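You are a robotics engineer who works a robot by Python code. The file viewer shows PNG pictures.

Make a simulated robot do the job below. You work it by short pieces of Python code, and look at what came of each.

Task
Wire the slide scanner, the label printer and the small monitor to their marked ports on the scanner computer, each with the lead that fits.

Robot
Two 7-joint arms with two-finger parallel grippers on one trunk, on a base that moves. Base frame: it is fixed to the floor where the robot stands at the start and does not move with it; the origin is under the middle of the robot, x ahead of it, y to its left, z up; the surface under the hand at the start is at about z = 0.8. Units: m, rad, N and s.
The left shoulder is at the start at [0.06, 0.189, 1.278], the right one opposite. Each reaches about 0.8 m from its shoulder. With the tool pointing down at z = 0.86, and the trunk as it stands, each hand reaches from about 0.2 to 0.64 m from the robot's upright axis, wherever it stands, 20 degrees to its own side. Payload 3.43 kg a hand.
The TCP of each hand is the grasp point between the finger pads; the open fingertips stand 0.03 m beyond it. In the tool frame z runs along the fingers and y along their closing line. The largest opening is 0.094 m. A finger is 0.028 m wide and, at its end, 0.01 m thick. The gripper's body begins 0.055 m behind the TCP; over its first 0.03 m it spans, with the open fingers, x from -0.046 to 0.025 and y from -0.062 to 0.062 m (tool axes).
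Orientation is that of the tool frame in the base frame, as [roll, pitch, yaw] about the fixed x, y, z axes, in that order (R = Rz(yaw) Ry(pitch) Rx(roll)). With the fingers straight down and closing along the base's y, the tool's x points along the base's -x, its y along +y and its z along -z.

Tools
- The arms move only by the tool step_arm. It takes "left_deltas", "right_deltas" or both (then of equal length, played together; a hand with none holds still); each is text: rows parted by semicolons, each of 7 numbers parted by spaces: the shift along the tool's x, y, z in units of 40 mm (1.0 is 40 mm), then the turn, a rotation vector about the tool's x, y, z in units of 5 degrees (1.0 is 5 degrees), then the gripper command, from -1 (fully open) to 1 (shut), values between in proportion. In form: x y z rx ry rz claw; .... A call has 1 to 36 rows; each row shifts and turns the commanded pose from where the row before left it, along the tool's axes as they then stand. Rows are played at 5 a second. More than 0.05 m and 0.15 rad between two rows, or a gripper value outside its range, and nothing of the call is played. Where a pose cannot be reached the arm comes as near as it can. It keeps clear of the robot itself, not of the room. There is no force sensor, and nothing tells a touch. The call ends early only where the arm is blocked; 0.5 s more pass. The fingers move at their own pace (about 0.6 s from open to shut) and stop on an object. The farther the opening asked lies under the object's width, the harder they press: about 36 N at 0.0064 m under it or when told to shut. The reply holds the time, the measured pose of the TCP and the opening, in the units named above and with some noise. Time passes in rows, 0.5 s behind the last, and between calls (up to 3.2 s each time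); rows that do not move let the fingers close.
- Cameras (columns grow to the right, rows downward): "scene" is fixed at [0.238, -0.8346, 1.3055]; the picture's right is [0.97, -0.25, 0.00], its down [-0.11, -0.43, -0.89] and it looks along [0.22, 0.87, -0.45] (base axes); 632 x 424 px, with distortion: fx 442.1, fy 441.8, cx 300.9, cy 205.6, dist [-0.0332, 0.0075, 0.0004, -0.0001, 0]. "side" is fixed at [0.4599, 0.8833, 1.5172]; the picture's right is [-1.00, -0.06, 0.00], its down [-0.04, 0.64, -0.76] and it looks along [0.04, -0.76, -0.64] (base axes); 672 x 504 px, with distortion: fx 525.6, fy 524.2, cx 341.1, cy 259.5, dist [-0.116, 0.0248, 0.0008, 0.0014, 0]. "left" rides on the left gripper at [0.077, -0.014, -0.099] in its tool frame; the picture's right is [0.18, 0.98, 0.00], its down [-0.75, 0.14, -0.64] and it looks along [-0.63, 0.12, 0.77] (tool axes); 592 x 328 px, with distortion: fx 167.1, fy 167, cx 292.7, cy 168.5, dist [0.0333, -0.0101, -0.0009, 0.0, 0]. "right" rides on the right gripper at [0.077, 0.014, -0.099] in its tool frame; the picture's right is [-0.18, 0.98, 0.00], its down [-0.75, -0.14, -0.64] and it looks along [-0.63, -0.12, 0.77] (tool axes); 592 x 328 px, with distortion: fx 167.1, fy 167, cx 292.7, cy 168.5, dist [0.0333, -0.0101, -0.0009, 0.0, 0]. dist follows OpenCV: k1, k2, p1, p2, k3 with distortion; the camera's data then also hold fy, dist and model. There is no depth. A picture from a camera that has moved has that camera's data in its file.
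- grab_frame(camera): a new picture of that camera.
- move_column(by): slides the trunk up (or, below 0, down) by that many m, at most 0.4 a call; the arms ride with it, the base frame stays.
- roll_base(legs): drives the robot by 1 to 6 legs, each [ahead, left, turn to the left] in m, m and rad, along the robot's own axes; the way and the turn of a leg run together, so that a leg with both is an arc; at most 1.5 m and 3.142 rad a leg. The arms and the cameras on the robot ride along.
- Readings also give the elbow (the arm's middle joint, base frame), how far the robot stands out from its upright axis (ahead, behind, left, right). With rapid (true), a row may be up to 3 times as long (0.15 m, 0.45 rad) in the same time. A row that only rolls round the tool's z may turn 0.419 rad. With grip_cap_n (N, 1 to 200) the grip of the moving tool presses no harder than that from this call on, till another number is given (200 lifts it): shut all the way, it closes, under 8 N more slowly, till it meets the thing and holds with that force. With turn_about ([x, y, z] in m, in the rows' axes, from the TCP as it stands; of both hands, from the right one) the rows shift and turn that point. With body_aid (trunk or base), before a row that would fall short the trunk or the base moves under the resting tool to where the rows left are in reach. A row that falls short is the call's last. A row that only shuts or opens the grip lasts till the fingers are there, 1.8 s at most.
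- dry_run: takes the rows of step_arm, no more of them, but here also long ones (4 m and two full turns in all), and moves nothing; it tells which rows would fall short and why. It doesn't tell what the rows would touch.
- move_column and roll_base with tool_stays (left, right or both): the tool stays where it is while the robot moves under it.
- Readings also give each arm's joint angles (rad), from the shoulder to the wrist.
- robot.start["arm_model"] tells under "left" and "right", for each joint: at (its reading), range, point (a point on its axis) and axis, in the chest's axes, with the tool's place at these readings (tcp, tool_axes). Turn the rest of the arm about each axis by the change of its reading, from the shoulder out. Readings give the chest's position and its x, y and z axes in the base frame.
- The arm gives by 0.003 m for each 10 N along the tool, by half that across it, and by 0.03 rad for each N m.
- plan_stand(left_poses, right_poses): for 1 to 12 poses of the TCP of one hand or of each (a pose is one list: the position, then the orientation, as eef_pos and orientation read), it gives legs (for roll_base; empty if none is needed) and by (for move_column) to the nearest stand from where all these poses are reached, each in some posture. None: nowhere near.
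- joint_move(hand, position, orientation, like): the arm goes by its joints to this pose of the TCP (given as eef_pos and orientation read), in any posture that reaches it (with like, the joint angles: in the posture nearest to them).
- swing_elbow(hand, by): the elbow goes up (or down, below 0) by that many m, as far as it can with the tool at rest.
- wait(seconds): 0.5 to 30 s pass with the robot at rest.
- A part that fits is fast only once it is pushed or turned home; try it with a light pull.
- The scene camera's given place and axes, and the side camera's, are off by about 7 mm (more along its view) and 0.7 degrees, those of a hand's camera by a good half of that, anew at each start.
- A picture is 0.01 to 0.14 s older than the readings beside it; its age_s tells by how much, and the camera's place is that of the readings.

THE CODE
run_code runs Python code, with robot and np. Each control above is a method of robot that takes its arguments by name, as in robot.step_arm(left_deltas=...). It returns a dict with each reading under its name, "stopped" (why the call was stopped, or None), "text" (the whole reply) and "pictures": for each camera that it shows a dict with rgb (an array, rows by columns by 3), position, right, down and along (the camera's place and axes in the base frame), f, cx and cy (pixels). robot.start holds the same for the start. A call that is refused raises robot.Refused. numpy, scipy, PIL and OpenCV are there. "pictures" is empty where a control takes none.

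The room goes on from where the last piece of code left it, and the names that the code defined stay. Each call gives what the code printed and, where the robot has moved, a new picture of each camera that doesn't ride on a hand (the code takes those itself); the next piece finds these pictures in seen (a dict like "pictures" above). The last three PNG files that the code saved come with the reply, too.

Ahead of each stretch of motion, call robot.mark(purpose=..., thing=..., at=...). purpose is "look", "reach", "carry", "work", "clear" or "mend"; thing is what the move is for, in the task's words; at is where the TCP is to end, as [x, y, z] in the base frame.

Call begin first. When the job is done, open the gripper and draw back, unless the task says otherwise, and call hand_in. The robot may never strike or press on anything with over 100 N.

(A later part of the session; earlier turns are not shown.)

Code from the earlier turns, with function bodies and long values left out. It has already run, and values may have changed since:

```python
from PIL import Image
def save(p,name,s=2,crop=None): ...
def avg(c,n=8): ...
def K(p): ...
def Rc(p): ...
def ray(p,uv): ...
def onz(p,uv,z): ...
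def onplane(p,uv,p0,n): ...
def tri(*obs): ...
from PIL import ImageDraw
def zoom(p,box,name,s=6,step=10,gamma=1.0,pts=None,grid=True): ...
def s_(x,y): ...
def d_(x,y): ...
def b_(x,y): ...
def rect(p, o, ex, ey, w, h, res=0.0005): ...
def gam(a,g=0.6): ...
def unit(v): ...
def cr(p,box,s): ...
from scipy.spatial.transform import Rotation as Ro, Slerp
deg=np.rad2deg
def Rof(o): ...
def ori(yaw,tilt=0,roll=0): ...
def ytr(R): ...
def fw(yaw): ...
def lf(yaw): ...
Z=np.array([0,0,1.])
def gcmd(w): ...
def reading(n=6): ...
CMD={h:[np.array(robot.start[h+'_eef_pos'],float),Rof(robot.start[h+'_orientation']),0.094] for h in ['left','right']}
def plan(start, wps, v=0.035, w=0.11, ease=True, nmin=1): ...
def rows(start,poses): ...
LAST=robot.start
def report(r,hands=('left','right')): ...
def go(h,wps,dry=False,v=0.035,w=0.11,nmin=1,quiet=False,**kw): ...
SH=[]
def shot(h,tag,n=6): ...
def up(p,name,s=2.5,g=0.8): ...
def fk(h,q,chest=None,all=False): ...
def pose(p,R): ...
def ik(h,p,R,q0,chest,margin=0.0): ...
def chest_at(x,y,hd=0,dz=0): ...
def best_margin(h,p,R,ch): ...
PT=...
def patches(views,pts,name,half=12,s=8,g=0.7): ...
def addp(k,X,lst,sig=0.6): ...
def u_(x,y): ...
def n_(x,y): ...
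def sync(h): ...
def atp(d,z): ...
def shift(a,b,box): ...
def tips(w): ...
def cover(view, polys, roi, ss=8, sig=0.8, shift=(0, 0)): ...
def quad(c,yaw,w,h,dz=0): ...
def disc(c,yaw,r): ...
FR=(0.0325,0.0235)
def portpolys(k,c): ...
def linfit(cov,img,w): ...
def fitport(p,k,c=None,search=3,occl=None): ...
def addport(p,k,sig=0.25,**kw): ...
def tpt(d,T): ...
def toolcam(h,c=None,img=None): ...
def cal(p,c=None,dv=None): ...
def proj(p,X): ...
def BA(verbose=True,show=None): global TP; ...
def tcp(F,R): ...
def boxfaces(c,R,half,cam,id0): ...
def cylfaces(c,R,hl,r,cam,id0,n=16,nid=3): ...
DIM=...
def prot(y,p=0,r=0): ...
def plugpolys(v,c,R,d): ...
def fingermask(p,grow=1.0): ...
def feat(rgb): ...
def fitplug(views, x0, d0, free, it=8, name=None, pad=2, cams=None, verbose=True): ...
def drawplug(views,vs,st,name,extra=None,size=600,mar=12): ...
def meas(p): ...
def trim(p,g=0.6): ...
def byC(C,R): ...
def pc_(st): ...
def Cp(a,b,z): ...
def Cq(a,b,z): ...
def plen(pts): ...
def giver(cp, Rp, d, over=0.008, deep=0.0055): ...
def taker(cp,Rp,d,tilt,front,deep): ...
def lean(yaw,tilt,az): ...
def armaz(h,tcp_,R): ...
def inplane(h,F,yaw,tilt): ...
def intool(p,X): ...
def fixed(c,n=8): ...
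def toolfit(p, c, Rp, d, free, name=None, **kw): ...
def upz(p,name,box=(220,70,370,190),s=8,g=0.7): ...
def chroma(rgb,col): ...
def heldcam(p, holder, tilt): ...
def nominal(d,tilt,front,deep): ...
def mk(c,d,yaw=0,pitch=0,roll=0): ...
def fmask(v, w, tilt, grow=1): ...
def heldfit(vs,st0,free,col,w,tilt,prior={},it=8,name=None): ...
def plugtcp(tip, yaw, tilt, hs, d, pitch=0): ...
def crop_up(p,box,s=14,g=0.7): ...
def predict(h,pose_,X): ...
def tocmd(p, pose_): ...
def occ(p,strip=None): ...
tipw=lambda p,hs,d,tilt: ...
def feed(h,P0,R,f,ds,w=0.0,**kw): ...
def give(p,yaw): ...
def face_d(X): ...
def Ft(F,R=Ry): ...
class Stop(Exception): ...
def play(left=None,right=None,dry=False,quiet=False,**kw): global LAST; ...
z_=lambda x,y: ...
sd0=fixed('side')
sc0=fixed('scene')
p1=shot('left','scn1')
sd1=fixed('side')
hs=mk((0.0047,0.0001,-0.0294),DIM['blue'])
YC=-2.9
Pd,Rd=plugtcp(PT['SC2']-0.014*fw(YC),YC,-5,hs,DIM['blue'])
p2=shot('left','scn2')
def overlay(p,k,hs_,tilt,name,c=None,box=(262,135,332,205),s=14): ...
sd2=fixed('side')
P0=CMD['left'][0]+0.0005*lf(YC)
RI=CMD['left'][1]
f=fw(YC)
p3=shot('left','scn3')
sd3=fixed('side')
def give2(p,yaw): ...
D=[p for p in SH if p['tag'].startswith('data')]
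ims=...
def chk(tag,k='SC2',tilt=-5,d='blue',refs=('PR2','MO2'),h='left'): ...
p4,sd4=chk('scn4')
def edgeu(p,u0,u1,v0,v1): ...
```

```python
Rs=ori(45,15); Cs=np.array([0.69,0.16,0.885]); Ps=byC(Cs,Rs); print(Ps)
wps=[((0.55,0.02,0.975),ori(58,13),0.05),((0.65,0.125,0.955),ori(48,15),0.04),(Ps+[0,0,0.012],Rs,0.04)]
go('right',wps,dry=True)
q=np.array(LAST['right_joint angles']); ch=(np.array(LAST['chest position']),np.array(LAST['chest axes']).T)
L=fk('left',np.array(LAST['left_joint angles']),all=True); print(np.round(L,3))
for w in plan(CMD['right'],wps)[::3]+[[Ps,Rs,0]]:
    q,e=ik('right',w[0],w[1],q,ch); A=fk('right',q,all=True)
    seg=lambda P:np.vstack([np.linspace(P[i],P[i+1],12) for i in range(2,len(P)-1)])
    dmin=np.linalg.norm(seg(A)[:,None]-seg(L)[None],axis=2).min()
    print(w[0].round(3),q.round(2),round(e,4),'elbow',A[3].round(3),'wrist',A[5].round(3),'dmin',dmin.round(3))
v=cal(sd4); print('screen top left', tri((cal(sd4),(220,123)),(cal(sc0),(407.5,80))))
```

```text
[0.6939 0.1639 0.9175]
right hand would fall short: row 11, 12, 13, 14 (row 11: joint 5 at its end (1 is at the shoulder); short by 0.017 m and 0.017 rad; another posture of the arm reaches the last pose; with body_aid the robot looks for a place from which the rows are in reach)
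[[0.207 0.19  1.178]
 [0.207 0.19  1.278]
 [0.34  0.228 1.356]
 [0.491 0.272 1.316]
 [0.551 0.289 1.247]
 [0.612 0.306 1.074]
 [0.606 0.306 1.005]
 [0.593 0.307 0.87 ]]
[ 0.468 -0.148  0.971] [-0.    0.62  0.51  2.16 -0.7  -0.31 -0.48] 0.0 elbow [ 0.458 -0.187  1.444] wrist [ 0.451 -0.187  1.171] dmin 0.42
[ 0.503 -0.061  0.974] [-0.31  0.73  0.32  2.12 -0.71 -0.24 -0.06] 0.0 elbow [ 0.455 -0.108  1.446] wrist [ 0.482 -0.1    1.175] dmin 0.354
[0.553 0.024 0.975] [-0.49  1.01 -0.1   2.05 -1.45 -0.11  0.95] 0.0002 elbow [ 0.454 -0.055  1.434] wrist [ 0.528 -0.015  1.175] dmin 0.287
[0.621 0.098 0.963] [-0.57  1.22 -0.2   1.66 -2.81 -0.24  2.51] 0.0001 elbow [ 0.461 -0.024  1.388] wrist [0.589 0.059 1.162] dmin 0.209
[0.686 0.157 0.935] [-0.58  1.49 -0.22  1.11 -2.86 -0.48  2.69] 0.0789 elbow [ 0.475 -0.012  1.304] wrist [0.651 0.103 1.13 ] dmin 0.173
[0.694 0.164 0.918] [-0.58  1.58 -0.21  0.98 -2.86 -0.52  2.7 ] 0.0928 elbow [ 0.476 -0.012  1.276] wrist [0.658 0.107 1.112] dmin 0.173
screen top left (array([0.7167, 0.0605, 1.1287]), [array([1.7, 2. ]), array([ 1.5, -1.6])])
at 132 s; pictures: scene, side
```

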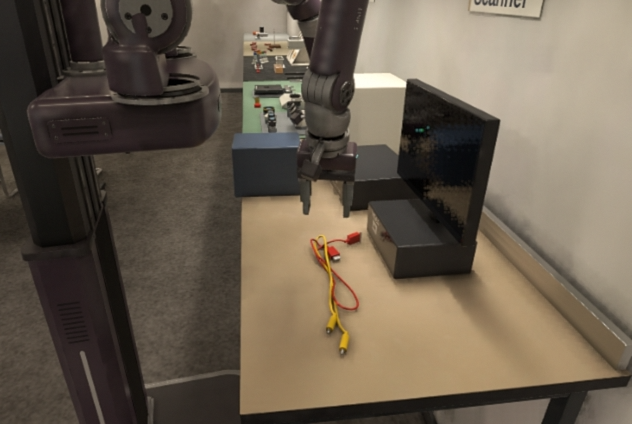

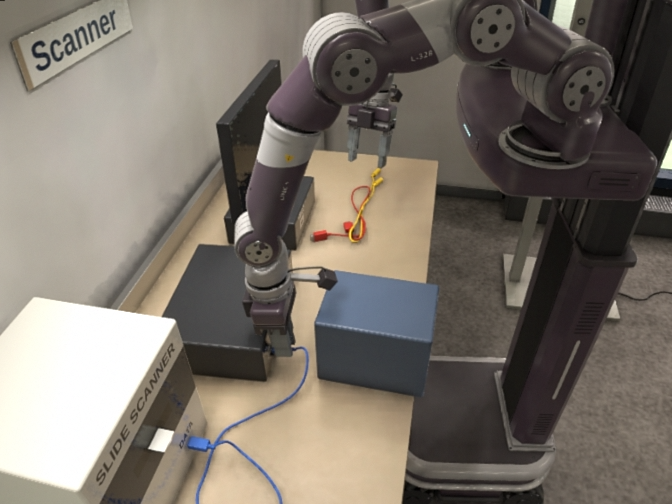

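```python
zoom(sd4,(205,50,295,140),'z.png',s=10,gamma=0.7)
zoom(sc0,(395,70,505,130),'y.png',s=10,gamma=0.7)
for tl in (15,22):
    a=inplane('right',(0.52,-0.03,0.945),58,8); b=inplane('right',(0.64,0.125,0.925),48,tl-3); c=inplane('right',(0.685,0.17,0.90),45,tl)
    wps=[(*a,0.05),(*b,0.04),(*c,0.04)]; print([ytr(w[1]).round(1) for w in wps]); go('right',wps,dry=True)
    q=np.array(LAST['right_joint angles'])
    for w in plan(CMD['right'],wps):
        q,e=ik('right',w[0],w[1],q,ch); A=fk('right',q,all=True)
        print(w[0].round(3),q.round(2),round(e,4),'elbow',A[3].round(3),'wrist',A[5].round(3))
```

```text
[array([57.8,  6.9, -4.1]), array([47.7, 11.7, -2.5]), array([44.7, 14.9, -2.1])]
every row is in reach
[ 0.468 -0.149  0.971] [-0.01  0.61  0.52  2.16 -0.67 -0.3  -0.5 ] 0.0 elbow [ 0.456 -0.185  1.444] wrist [ 0.451 -0.186  1.172]
[ 0.476 -0.125  0.973] [-0.12  0.6   0.52  2.14 -0.58 -0.27 -0.44] 0.0 elbow [ 0.453 -0.157  1.447] wrist [ 0.456 -0.157  1.174]
[ 0.487 -0.094  0.974] [-0.26  0.61  0.49  2.09 -0.47 -0.22 -0.36] 0.0 elbow [ 0.448 -0.124  1.448] wrist [ 0.466 -0.12   1.176]
[ 0.5   -0.064  0.975] [-0.37  0.63  0.47  2.03 -0.38 -0.14 -0.31] 0.0 elbow [ 0.441 -0.097  1.447] wrist [ 0.477 -0.084  1.177]
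[ 0.515 -0.035  0.975] [-0.46  0.6   0.55  1.87 -0.27 -0.02 -0.29] 0.0 elbow [ 0.43  -0.078  1.442] wrist [ 0.489 -0.049  1.178]
[ 0.531 -0.007  0.974] [-0.51  0.64  0.54  1.78  0.02  0.04 -0.49] 0.0001 elbow [ 0.429 -0.064  1.436] wrist [ 0.504 -0.022  1.177]
[0.549 0.02  0.972] [-0.55  0.7   0.49  1.68  0.01  0.11 -0.41] 0.0 elbow [ 0.431 -0.051  1.426] wrist [0.521 0.003 1.175]
[0.57  0.046 0.969] [-0.57  0.77  0.44  1.58  0.    0.17 -0.36] 0.0 elbow [ 0.435 -0.04   1.414] wrist [0.54  0.027 1.171]
[0.591 0.072 0.965] [-0.6   0.86  0.39  1.46  0.    0.24 -0.31] 0.0 elbow [ 0.44  -0.03   1.398] wrist [0.56  0.051 1.167]
[0.613 0.096 0.96 ] [-0.61  0.96  0.34  1.33  0.    0.32 -0.26] 0.0 elbow [ 0.446 -0.02   1.38 ] wrist [0.58  0.074 1.161]
[0.634 0.12  0.955] [-0.62  1.06  0.27  1.2   0.    0.4  -0.22] 0.0 elbow [ 0.451 -0.011  1.358] wrist [0.599 0.095 1.155]
[0.655 0.142 0.945] [-0.64  1.19  0.21  1.05  0.    0.46 -0.18] 0.0 elbow [ 0.456 -0.004  1.331] wrist [0.617 0.114 1.144]
[0.671 0.158 0.934] [-0.64  1.31  0.15  0.92  0.    0.51 -0.16] 0.0 elbow [0.46  0.    1.303] wrist [0.63  0.128 1.133]
[0.679 0.165 0.929] [-0.64  1.37  0.12  0.85  0.    0.55 -0.14] 0.0 elbow [0.461 0.002 1.289] wrist [0.636 0.134 1.127]
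[array([57.8,  6.9, -4.1]), array([47.4, 18.6, -3.9]), array([44.4, 21.8, -3.1])]
every row is in reach
[ 0.468 -0.149  0.971] [-0.01  0.61  0.52  2.16 -0.67 -0.3  -0.5 ] 0.0 elbow [ 0.456 -0.186  1.445] wrist [ 0.451 -0.186  1.172]
[ 0.476 -0.125  0.973] [-0.12  0.6   0.52  2.14 -0.58 -0.27 -0.44] 0.0 elbow [ 0.453 -0.158  1.447] wrist [ 0.456 -0.158  1.174]
[ 0.487 -0.094  0.974] [-0.25  0.61  0.49  2.1  -0.48 -0.22 -0.36] 0.0 elbow [ 0.448 -0.125  1.448] wrist [ 0.466 -0.121  1.176]
[ 0.5   -0.065  0.975] [-0.37  0.63  0.47  2.03 -0.38 -0.14 -0.31] 0.0 elbow [ 0.441 -0.098  1.447] wrist [ 0.477 -0.085  1.177]
[ 0.514 -0.036  0.975] [-0.46  0.6   0.54  1.88 -0.26 -0.03 -0.3 ] 0.0 elbow [ 0.431 -0.078  1.443] wrist [ 0.489 -0.05   1.178]
[ 0.53  -0.008  0.974] [-0.51  0.71  0.4   1.88 -0.26 -0.02 -0.22] 0.0 elbow [ 0.435 -0.061  1.439] wrist [ 0.501 -0.025  1.176]
[0.548 0.019 0.972] [-0.54  0.65  0.56  1.67  0.12  0.05 -0.53] 0.0001 elbow [ 0.428 -0.055  1.427] wrist [ 0.514 -0.003  1.173]
[0.568 0.045 0.969] [-0.57  0.73  0.51  1.59  0.09  0.08 -0.44] 0.0 elbow [ 0.432 -0.043  1.415] wrist [0.529 0.019 1.168]
[0.589 0.07  0.965] [-0.59  0.81  0.47  1.5   0.06  0.11 -0.36] 0.0 elbow [ 0.436 -0.033  1.402] wrist [0.545 0.04  1.162]
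[0.61  0.095 0.959] [-0.61  0.89  0.42  1.39  0.03  0.14 -0.29] 0.0 elbow [ 0.441 -0.024  1.385] wrist [0.562 0.06  1.155]
[0.631 0.118 0.954] [-0.63  0.98  0.37  1.28  0.01  0.18 -0.22] 0.0 elbow [ 0.446 -0.015  1.367] wrist [0.577 0.08  1.147]
[0.652 0.141 0.944] [-0.64  1.09  0.32  1.15  0.    0.23 -0.18] 0.0 elbow [ 0.451 -0.008  1.342] wrist [0.595 0.098 1.136]
[0.668 0.156 0.933] [-0.64  1.2   0.26  1.03  0.    0.27 -0.16] 0.0 elbow [ 0.455 -0.003  1.319] wrist [0.608 0.111 1.124]
[0.676 0.163 0.928] [-0.64  1.25  0.24  0.97  0.    0.3  -0.14] 0.0 elbow [ 0.457 -0.001  1.306] wrist [0.615 0.117 1.118]
at 132 s; pictures: scene, side, z.png, y.png
```

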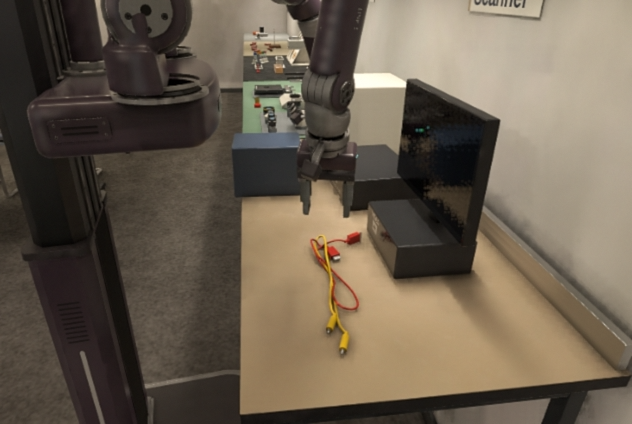

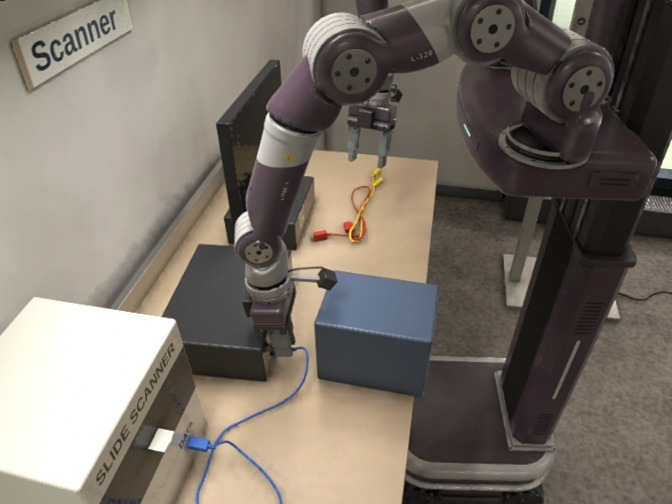

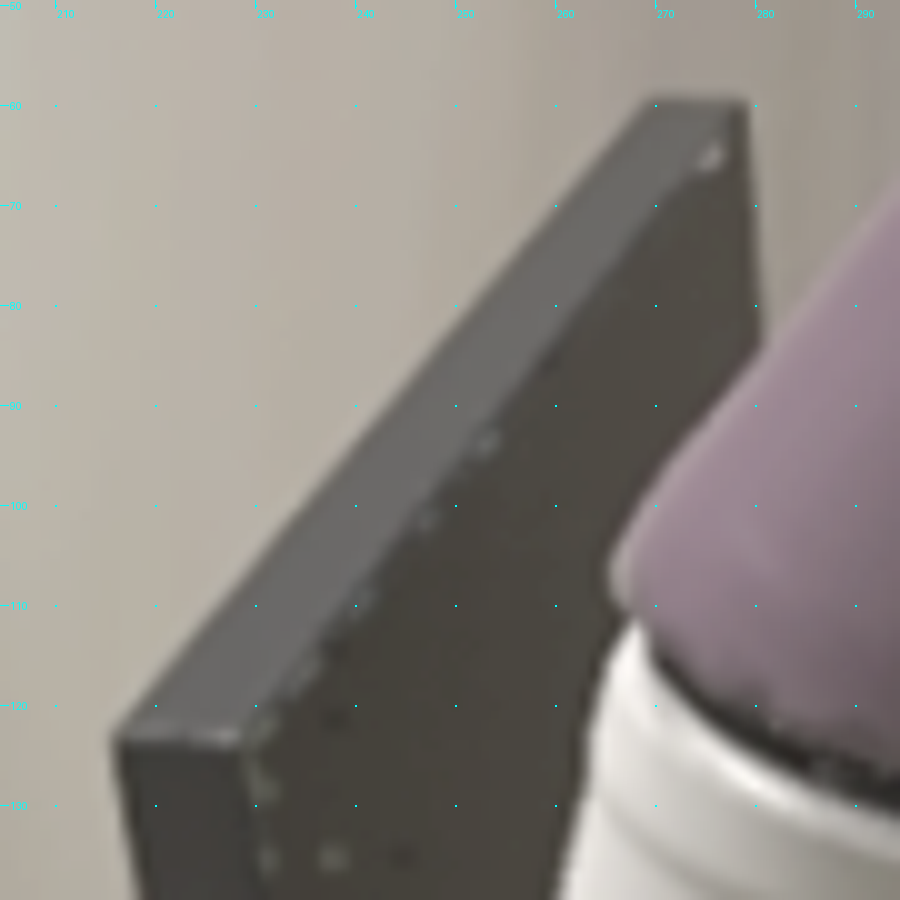

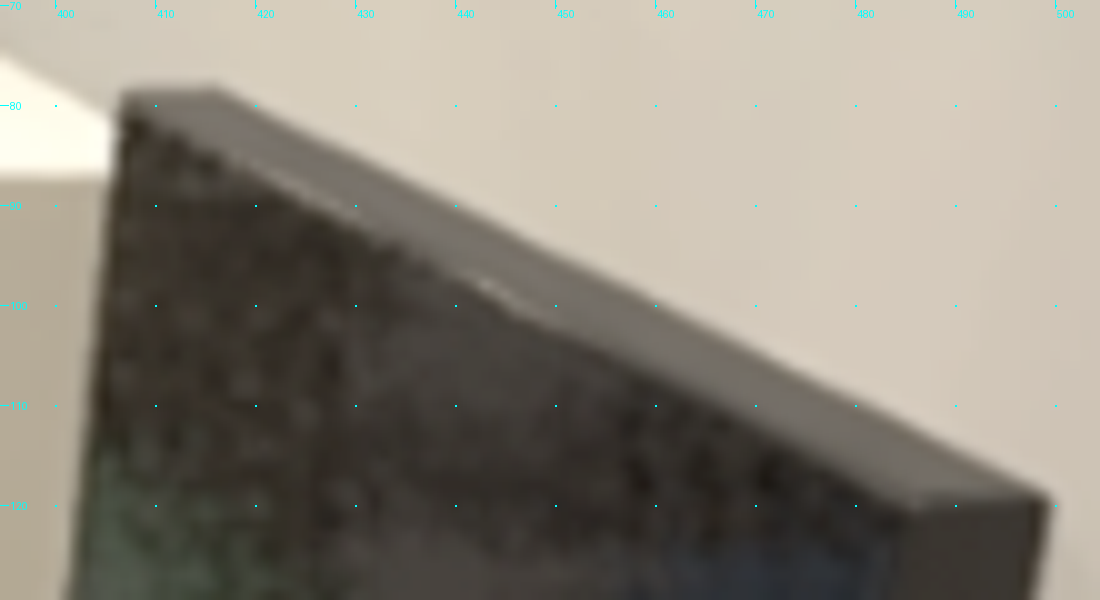

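```python
print(tri((cal(sd4),(228.5,123.5)),(cal(sc0),(406.5,79.5))),tri((cal(sd4),(279,60)),(cal(sc0),(485.5,120.3))))
Rs=ori(38,18); Cs=np.array([0.68,0.17,0.885]); Ps=byC(Cs,Rs); print(Ps,armaz('right',Ps,Rs))
a=inplane('right',(0.52,-0.03,0.945),55,8); b=inplane('right',(0.63,0.12,0.925),42,15)
wps=[(*a,0.05),(*b,0.04),(Ps+[0,0,0.012],Rs,0.04)]
pr=plan(CMD['right'],wps); pr+=[[Ps+[0,0,d],Rs,0.04] for d in (0.005,0.0,-0.003,-0.006)]
plf=[[P0+f*0.020,RI,0.0]]
play(left=plf,right=pr,dry=True)
robot.mark(purpose='reach',thing='top of the scanner computer, to steady it',at=[float(x) for x in Ps])
play(left=plf,right=pr)
pr1=shot('right','steady1'); print(give(pr1,38)); up(pr1,'a.png')
def cshift(a,b): return [shift(a,b,bx)[0].round(2).tolist() for bx in((256,366,274,386),(190,238,215,262),(160,290,190,322))]
p5,sd5=chk('scn5'); print(cshift(sd4,sd5))
```

```text
(array([0.7067, 0.0524, 1.128 ]), [array([-0. , -0.1]), array([-0. ,  0.1])]) (array([ 0.6694, -0.2796,  1.1282]), [array([-0.1, -0.2]), array([-0.2,  0.2])])
[0.683  0.1723 0.9178] 37.045050065743574
every row is in reach
left t 136.2 pos [0.5956 0.3066 0.8689] ytr [-2.5 -5.   0.1] err mm [ 0.6 -0.4  0. ] rot [0.25 0.08 0.14] grip 0.0159 stopped None
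right t 136.2 pos [0.6831 0.1742 0.9187] ytr [38.2 18.  -0. ] err mm [0.1 1.9 6.9] rot [ 0.   -0.06  0.24] grip 0.0399 stopped None
(array([0.4, 1.9, 6.6]), array([-0.03, -0.05,  0.24]))
(array([ 0. , -0.4,  0.1]), array([0.25, 0.09, 0.14]))
tip rel [ 5.8 -0.9 -0.8]
PR2 [193.61 153.72] 0.06 [0.6137 0.2221 0.8404]
MO2 [ 82.66 136.86] 0.04 [0.609  0.1386 0.8404]
computer (array([ 0.0225, -0.1426]), 0.9871561942755129)
[[-0.17, -0.09], [-0.03, -0.09], [-0.15, -0.05]]
at 136 s; pictures: scene, side, a.png
```

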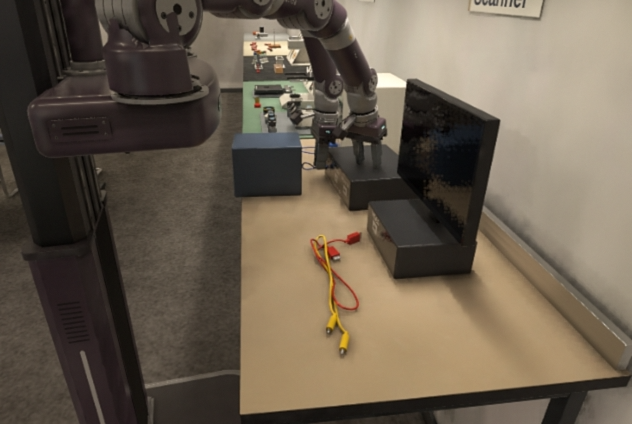

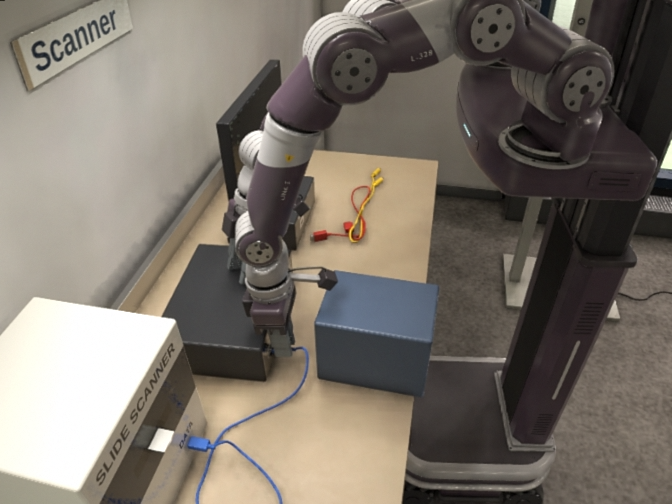

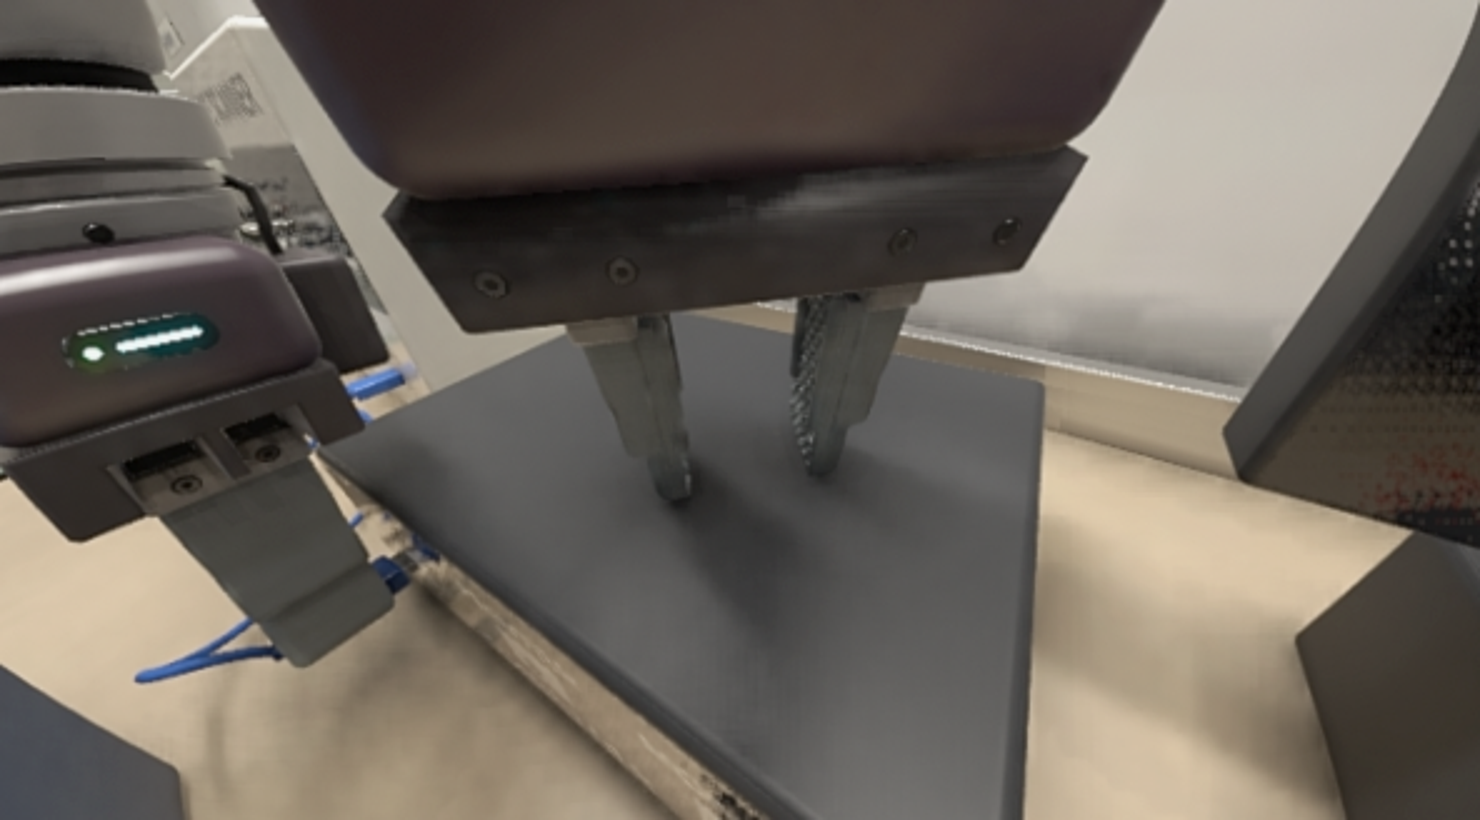

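```python
robot.mark(purpose='work',thing='blue USB plug into the SCANNER port',at=[float(x) for x in Pd+0.0245*f])
feed('left',P0,RI,f,[0.022,0.024,0.0255,0.027,0.028])
p6,sd6=chk('scn6'); print(cshift(sd5,sd6))
pr2=shot('right','steady2')
def pair(ps,box,name,s=12,flip=True,g=0.6):
    ims=[np.array(Image.fromarray(gam(p['rgb'],g)).crop(box).resize(((box[2]-box[0])*s,(box[3]-box[1])*s),Image.BICUBIC)) for p in ps]
    Image.fromarray(np.hstack([a[::-1,::-1] if flip else a for a in ims])).save(name)
pair([pr1,pr2],(405,80,455,120),'a.png',s=16); pair([p3,p5,p6],(277,150,312,195),'b.png'); pair([sd5,sd6],(255,335,295,365),'z.png',s=18,flip=False)
```

```text
(array([-5. ,  0.3,  1. ]), array([0.3 , 0.61, 0.19]))
tip rel [ 8.5 -0.2 -0.2]
PR2 [193.29 151.18] 0.04 [0.6145 0.2214 0.8404]
MO2 [ 81.43 133.75] 0.03 [0.6097 0.1371 0.8404]
computer (array([ 0.0065, -0.0984]), 0.9833403759132946)
[[-0.28, -0.03], [-0.02, -0.04], [-0.12, -0.05]]
at 138 s; pictures: scene, side, a.png, b.png, z.png
```

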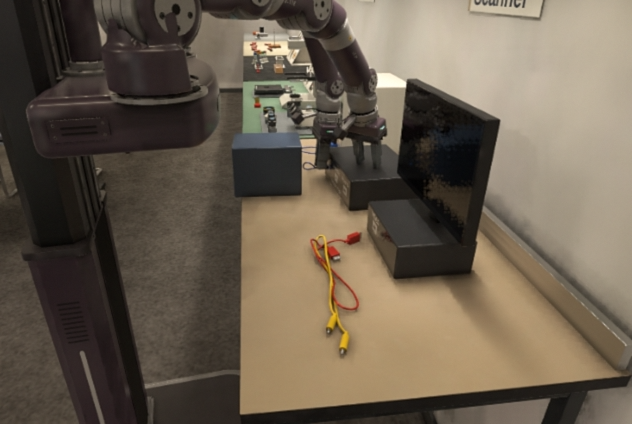

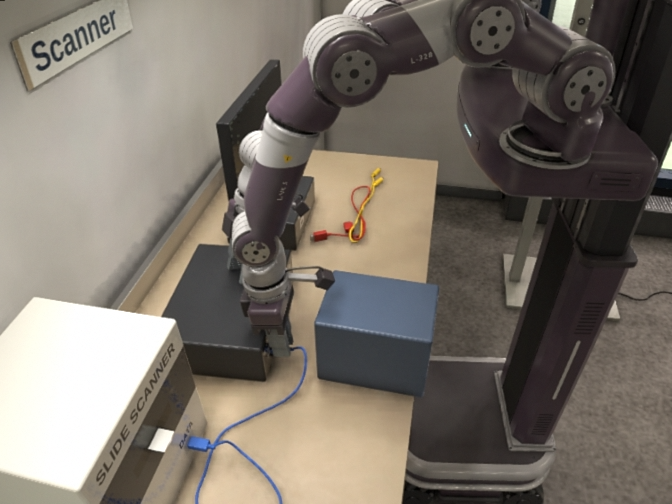

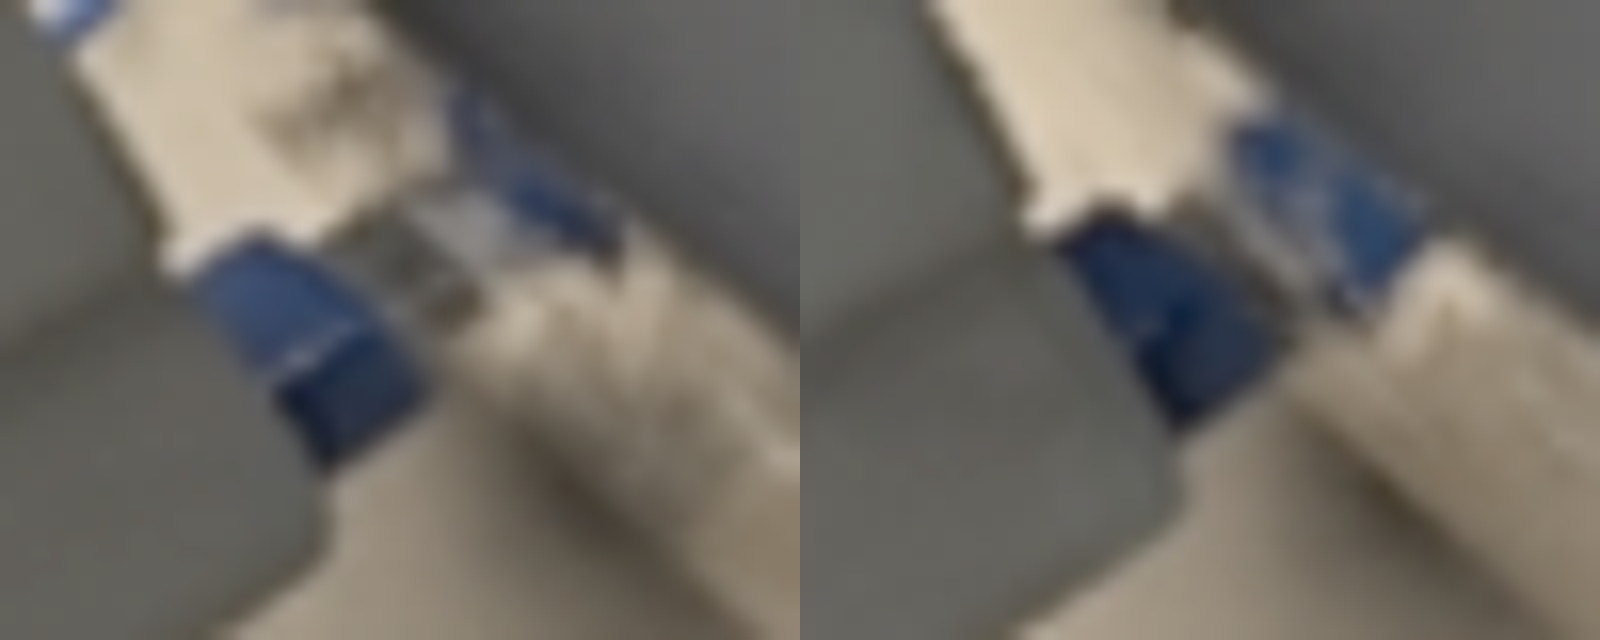

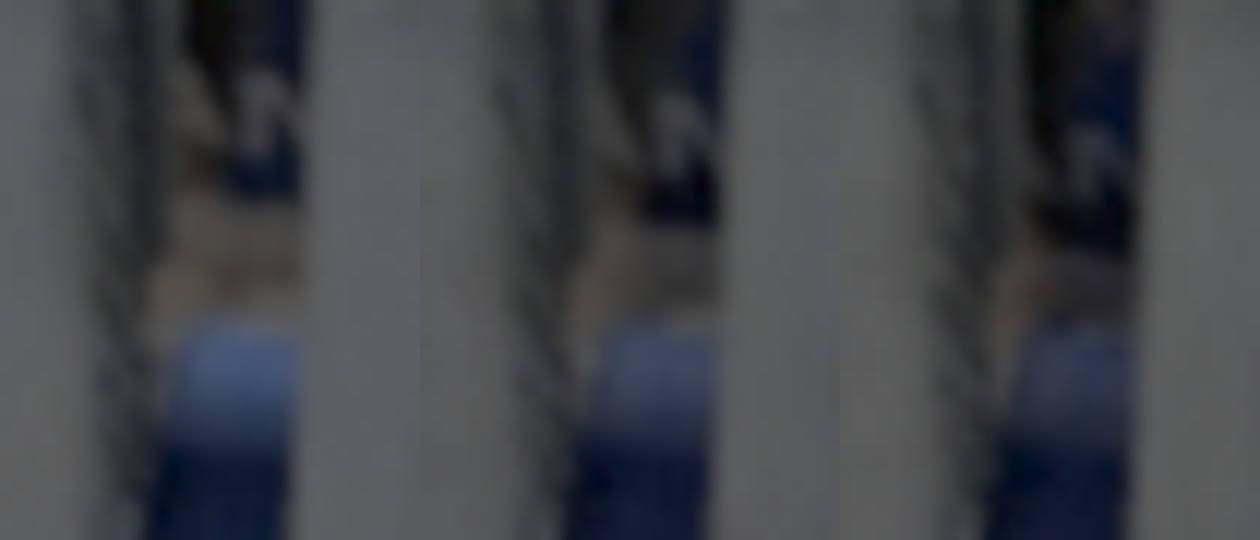

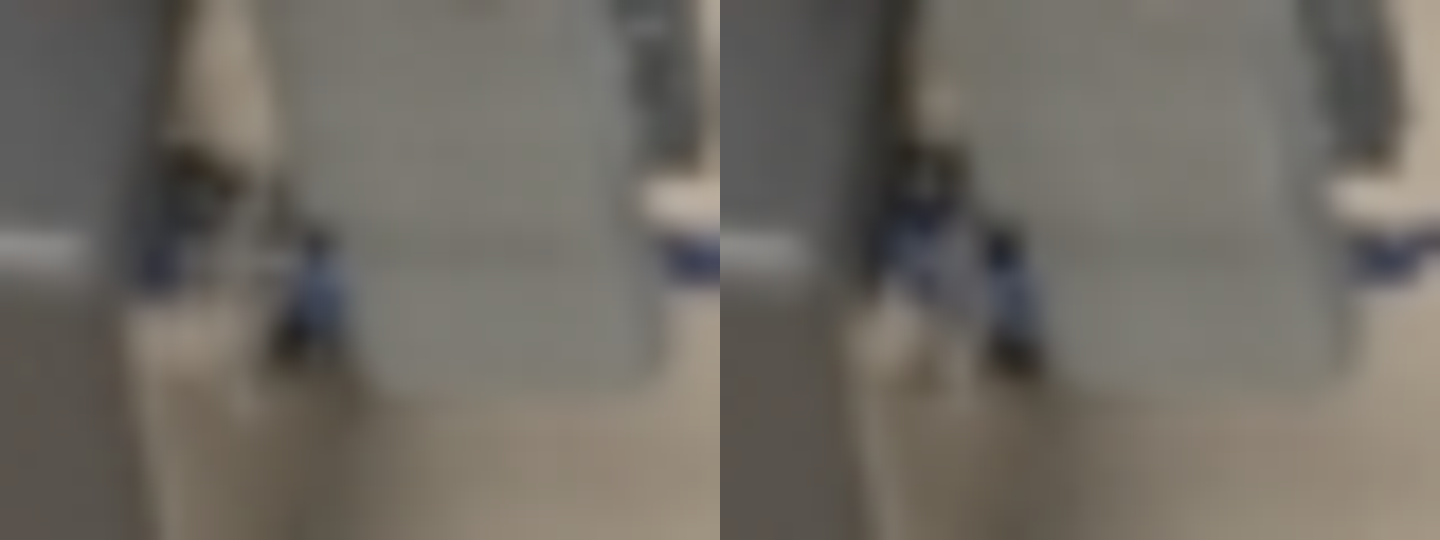

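```python
pair([pr1,pr2],(400,55,540,175),'a.png',s=7)
# finger outline and computer's top edge projected in the right camera
def drawlines(p,lines,box,name,s=10,flip=True,g=0.6):
    v=cal(p); im=Image.fromarray(gam(p['rgb'],g)).crop(box).resize(((box[2]-box[0])*s,(box[3]-box[1])*s),Image.BICUBIC); d=ImageDraw.Draw(im)
    for L,col in lines:
        L=np.array(L); L=np.vstack([np.linspace(a,b,8) for a,b in zip(L,L[1:])]); q=(proj(v,L)-box[:2]+.5)*s; d.line([tuple(a) for a in q],fill=col)
    (im.rotate(180) if flip else im).save(name)
T=lambda p,X:[meas(p)+p['R']@np.array(x) for x in X]
fin=T(p6,[(-0.014,-0.018,0.03),(0.014,-0.018,0.03),(0.014,-0.03,-0.055),(-0.014,-0.03,-0.055),(-0.014,-0.018,0.03)])
c=PT['SC2']+0.002*f; top=[c+[0,0,0.0446]+lf(YC)*0.042,c+[0,0,0.0446]-lf(YC)*0.1]
drawlines(pr2,[(fin,(0,255,0)),(top,(255,0,255)),(list(quad(c,YC,*FR))+[quad(c,YC,*FR)[0]],(255,0,255))],(400,55,540,175),'b.png')
```

```text
at 138 s; pictures: a.png, b.png
```

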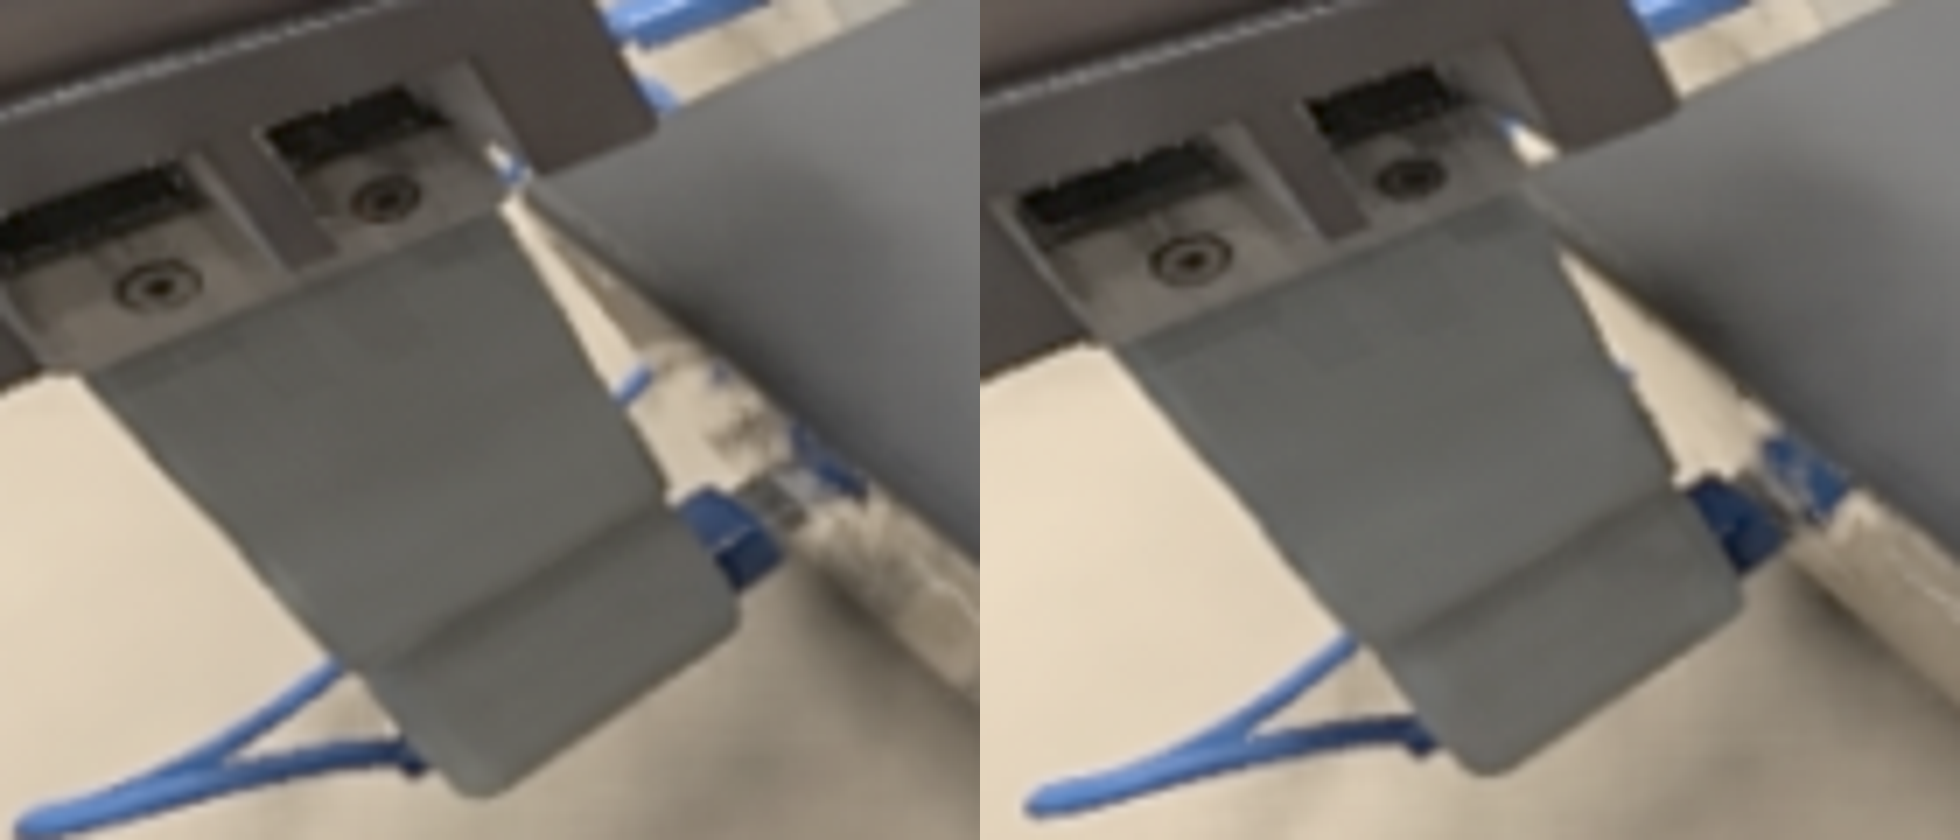

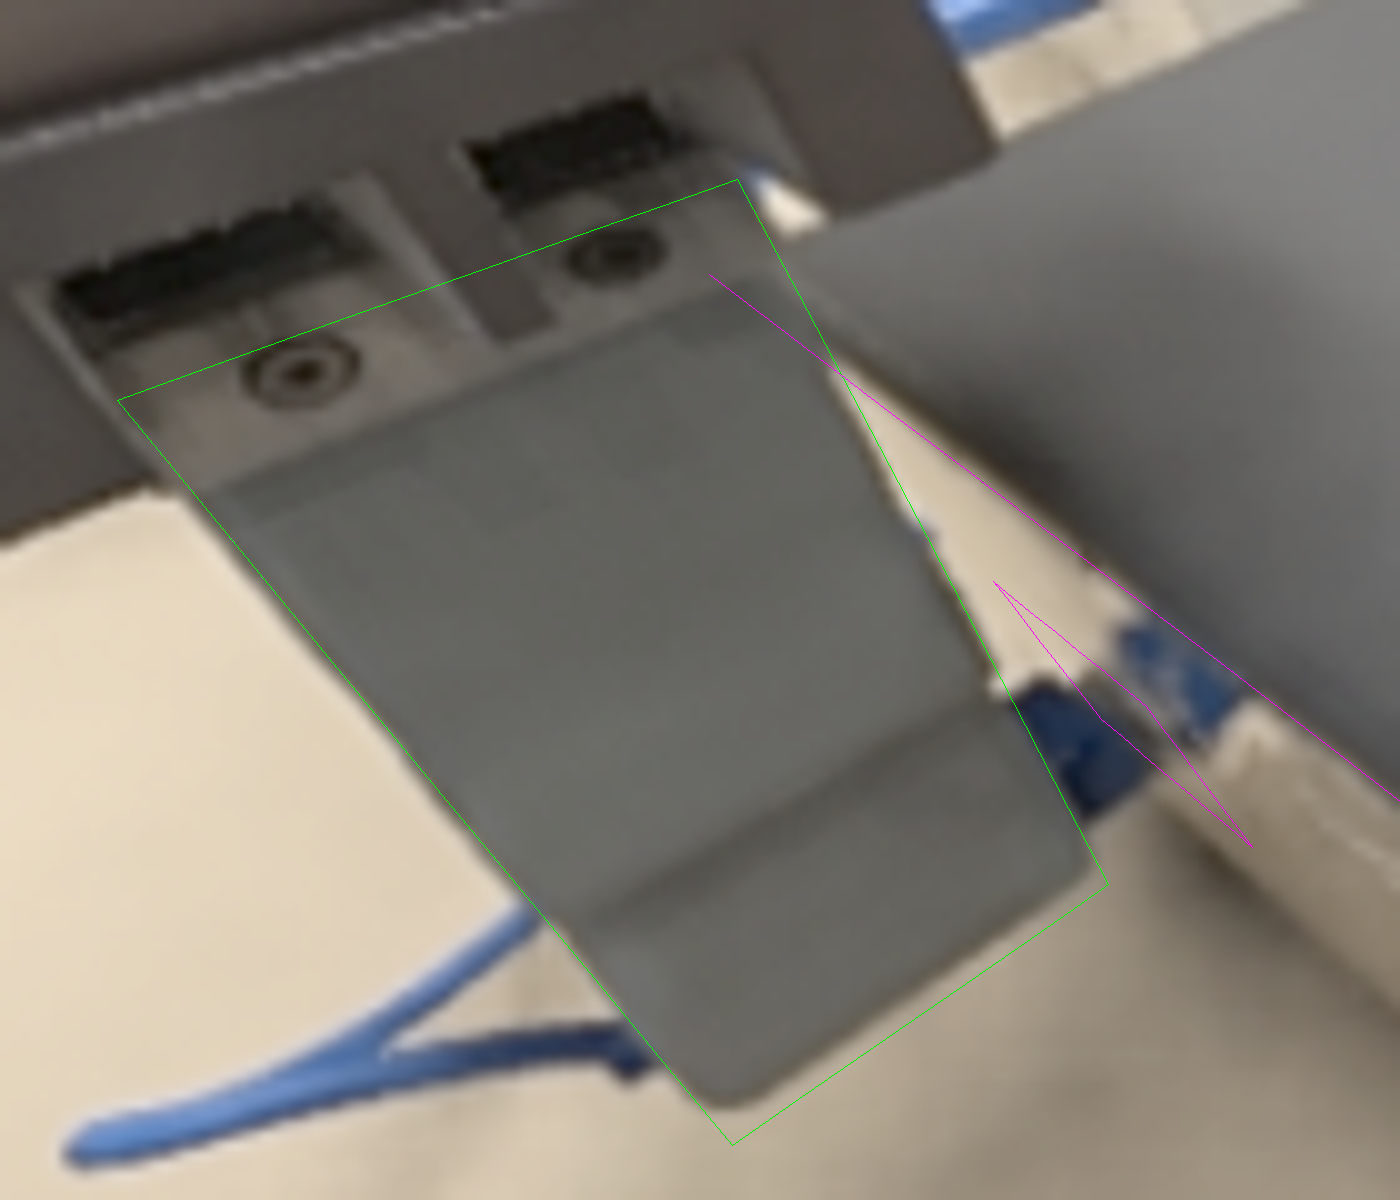

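```python
RI2=ori(YC+0.25,-4.5,-0.1); piv=lambda R: R@ori(0,-5).T@(pc_(hs)+[0.02,0,0])
dP=piv(RI)-piv(RI2); print(dP)
play(left=[[P0+dP+f*d,RI2,0.0] for d in (0.029,0.030,0.031)],right=[[Ps+[0,0,-0.008],Rs,0.04]],quiet=True)
p7,sd7=chk('scn7'); print(cshift(sd6,sd7))
pr3=shot('right','steady3'); print(give(pr3,38))
pair([pr2,pr3],(405,80,455,120),'a.png',s=16); pair([p5,p6,p7],(277,150,312,195),'b.png'); pair([sd6,sd7],(255,335,295,365),'z.png',s=18,flip=False)
```

```text
[-0.0002  0.     -0.0002]
(array([-5.5,  1.2,  1.2]), array([-0.05,  0.77, -0.35]))
tip rel [10.9  0.2 -0. ]
PR2 [193.21 149.62] 0.04 [0.6146 0.2226 0.8404]
MO2 [ 81.9  132.51] 0.04 [0.6097 0.1387 0.8404]
computer (array([ 0.0116, -0.1259]), 0.9816832645041859)
[[-0.02, -0.01], [-0.0, 0.01], [-0.0, -0.01]]
(array([0.7, 1.7, 8.3]), array([-0.03, -0.16,  0.24]))
at 138 s; pictures: scene, side, a.png, b.png, z.png
```

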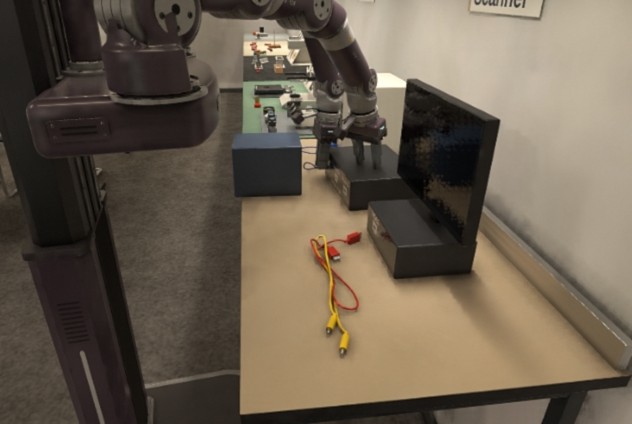

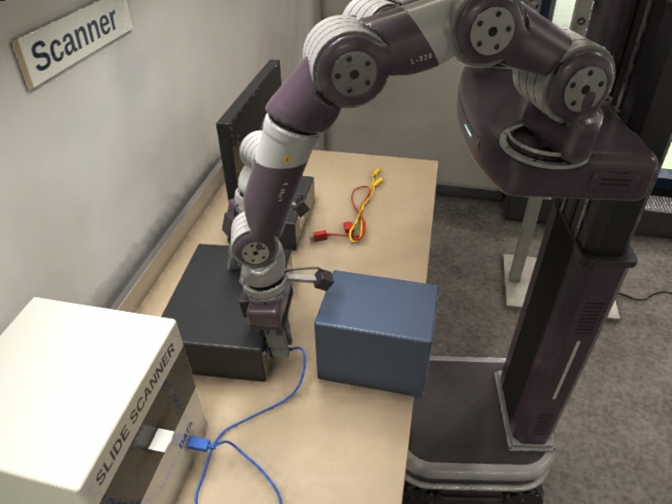

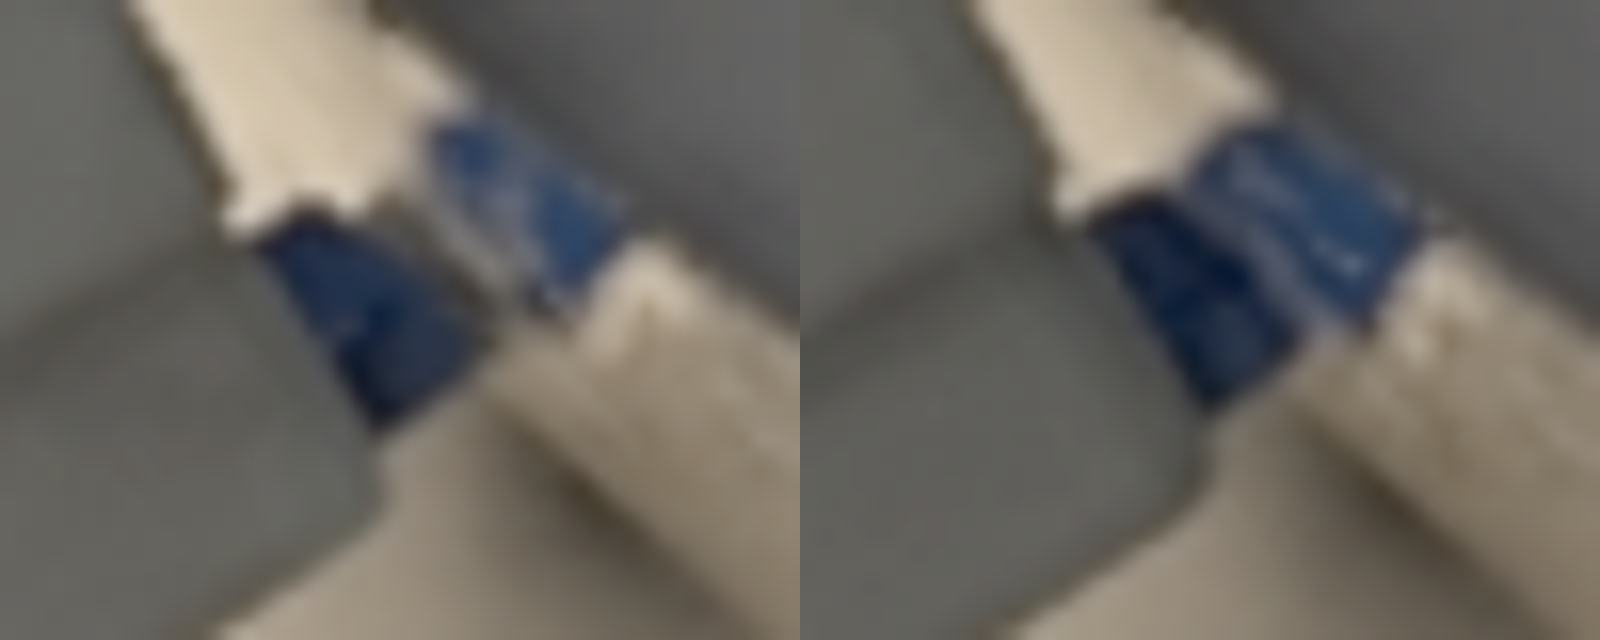

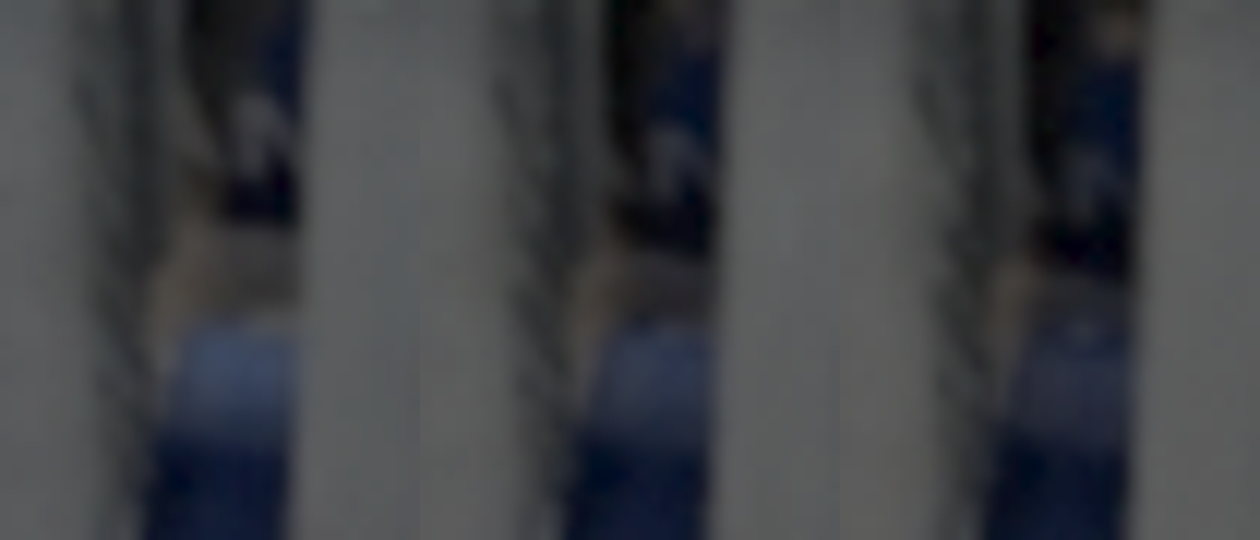

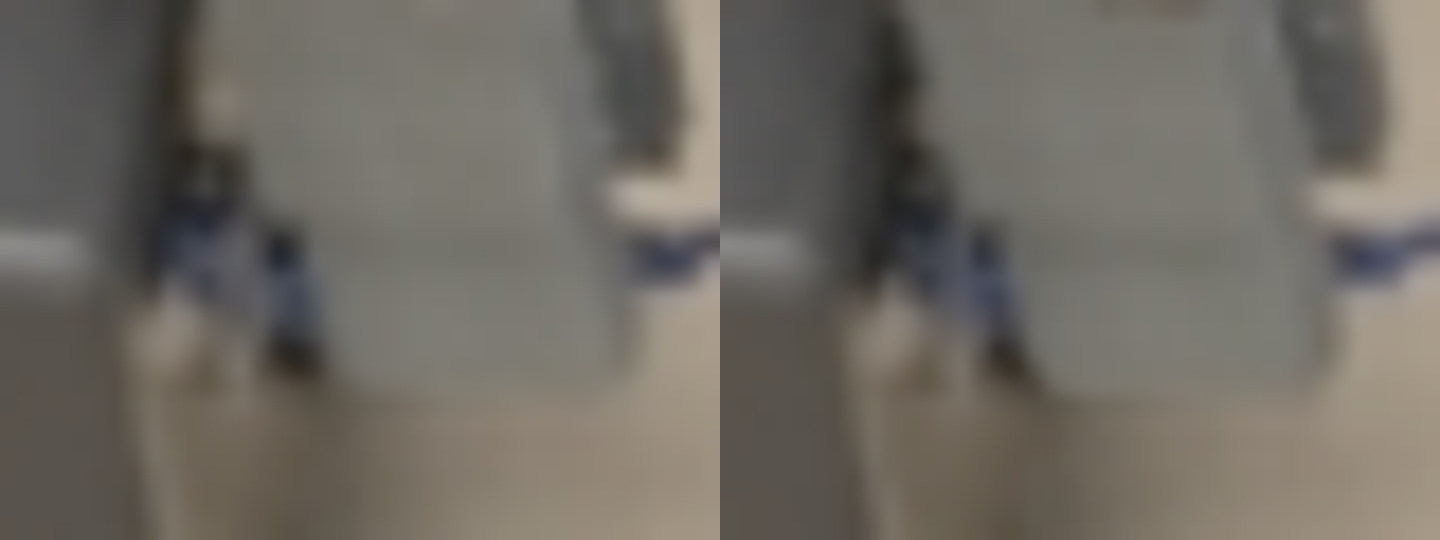

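```python
PB=P0+dP
feed('left',PB,RI2,f,[0.0322])
p8,sd8=chk('scn8'); pr4=shot('right','steady4')
robot.mark(purpose='work',thing='light pull on the blue plug in the SCANNER port',at=[float(x) for x in meas(p8)])
feed('left',PB,RI2,f,[0.028,0.025,0.0235])
p9,sd9=chk('scn9'); pr5=shot('right','steady5'); print(cshift(sd7,sd9))
pair([pr3,pr4,pr5],(410,85,450,120),'a.png',s=14); pair([sd7,sd8,sd9],(255,335,295,365),'z.png',s=14,flip=False)
```

```text
(array([-5.8,  1.5,  1.5]), array([ 0.01,  0.89, -0.36]))
tip rel [11.7  0.6  0.2]
PR2 [193.14 149.42] 0.04 [0.6154 0.2228 0.8404]
MO2 [ 81.54 132.15] 0.04 [0.6103 0.1388 0.8404]
computer (array([ 0.0164, -0.1048]), 0.9797694705956601)
(array([2.7, 2.1, 1.2]), array([-0.05, -0.2 , -0.58]))
tip rel [12.1  1.   0.4]
PR2 [193.02 149.7 ] 0.06 [0.6158 0.223  0.8404]
MO2 [ 81.26 132.41] 0.04 [0.6105 0.1386 0.8404]
computer (array([-0.0115, -0.1022]), 0.9814164794920451)
[[-0.61, 0.04], [-0.08, -0.12], [-0.37, -0.15]]
at 140 s; pictures: scene, side, a.png, z.png
```

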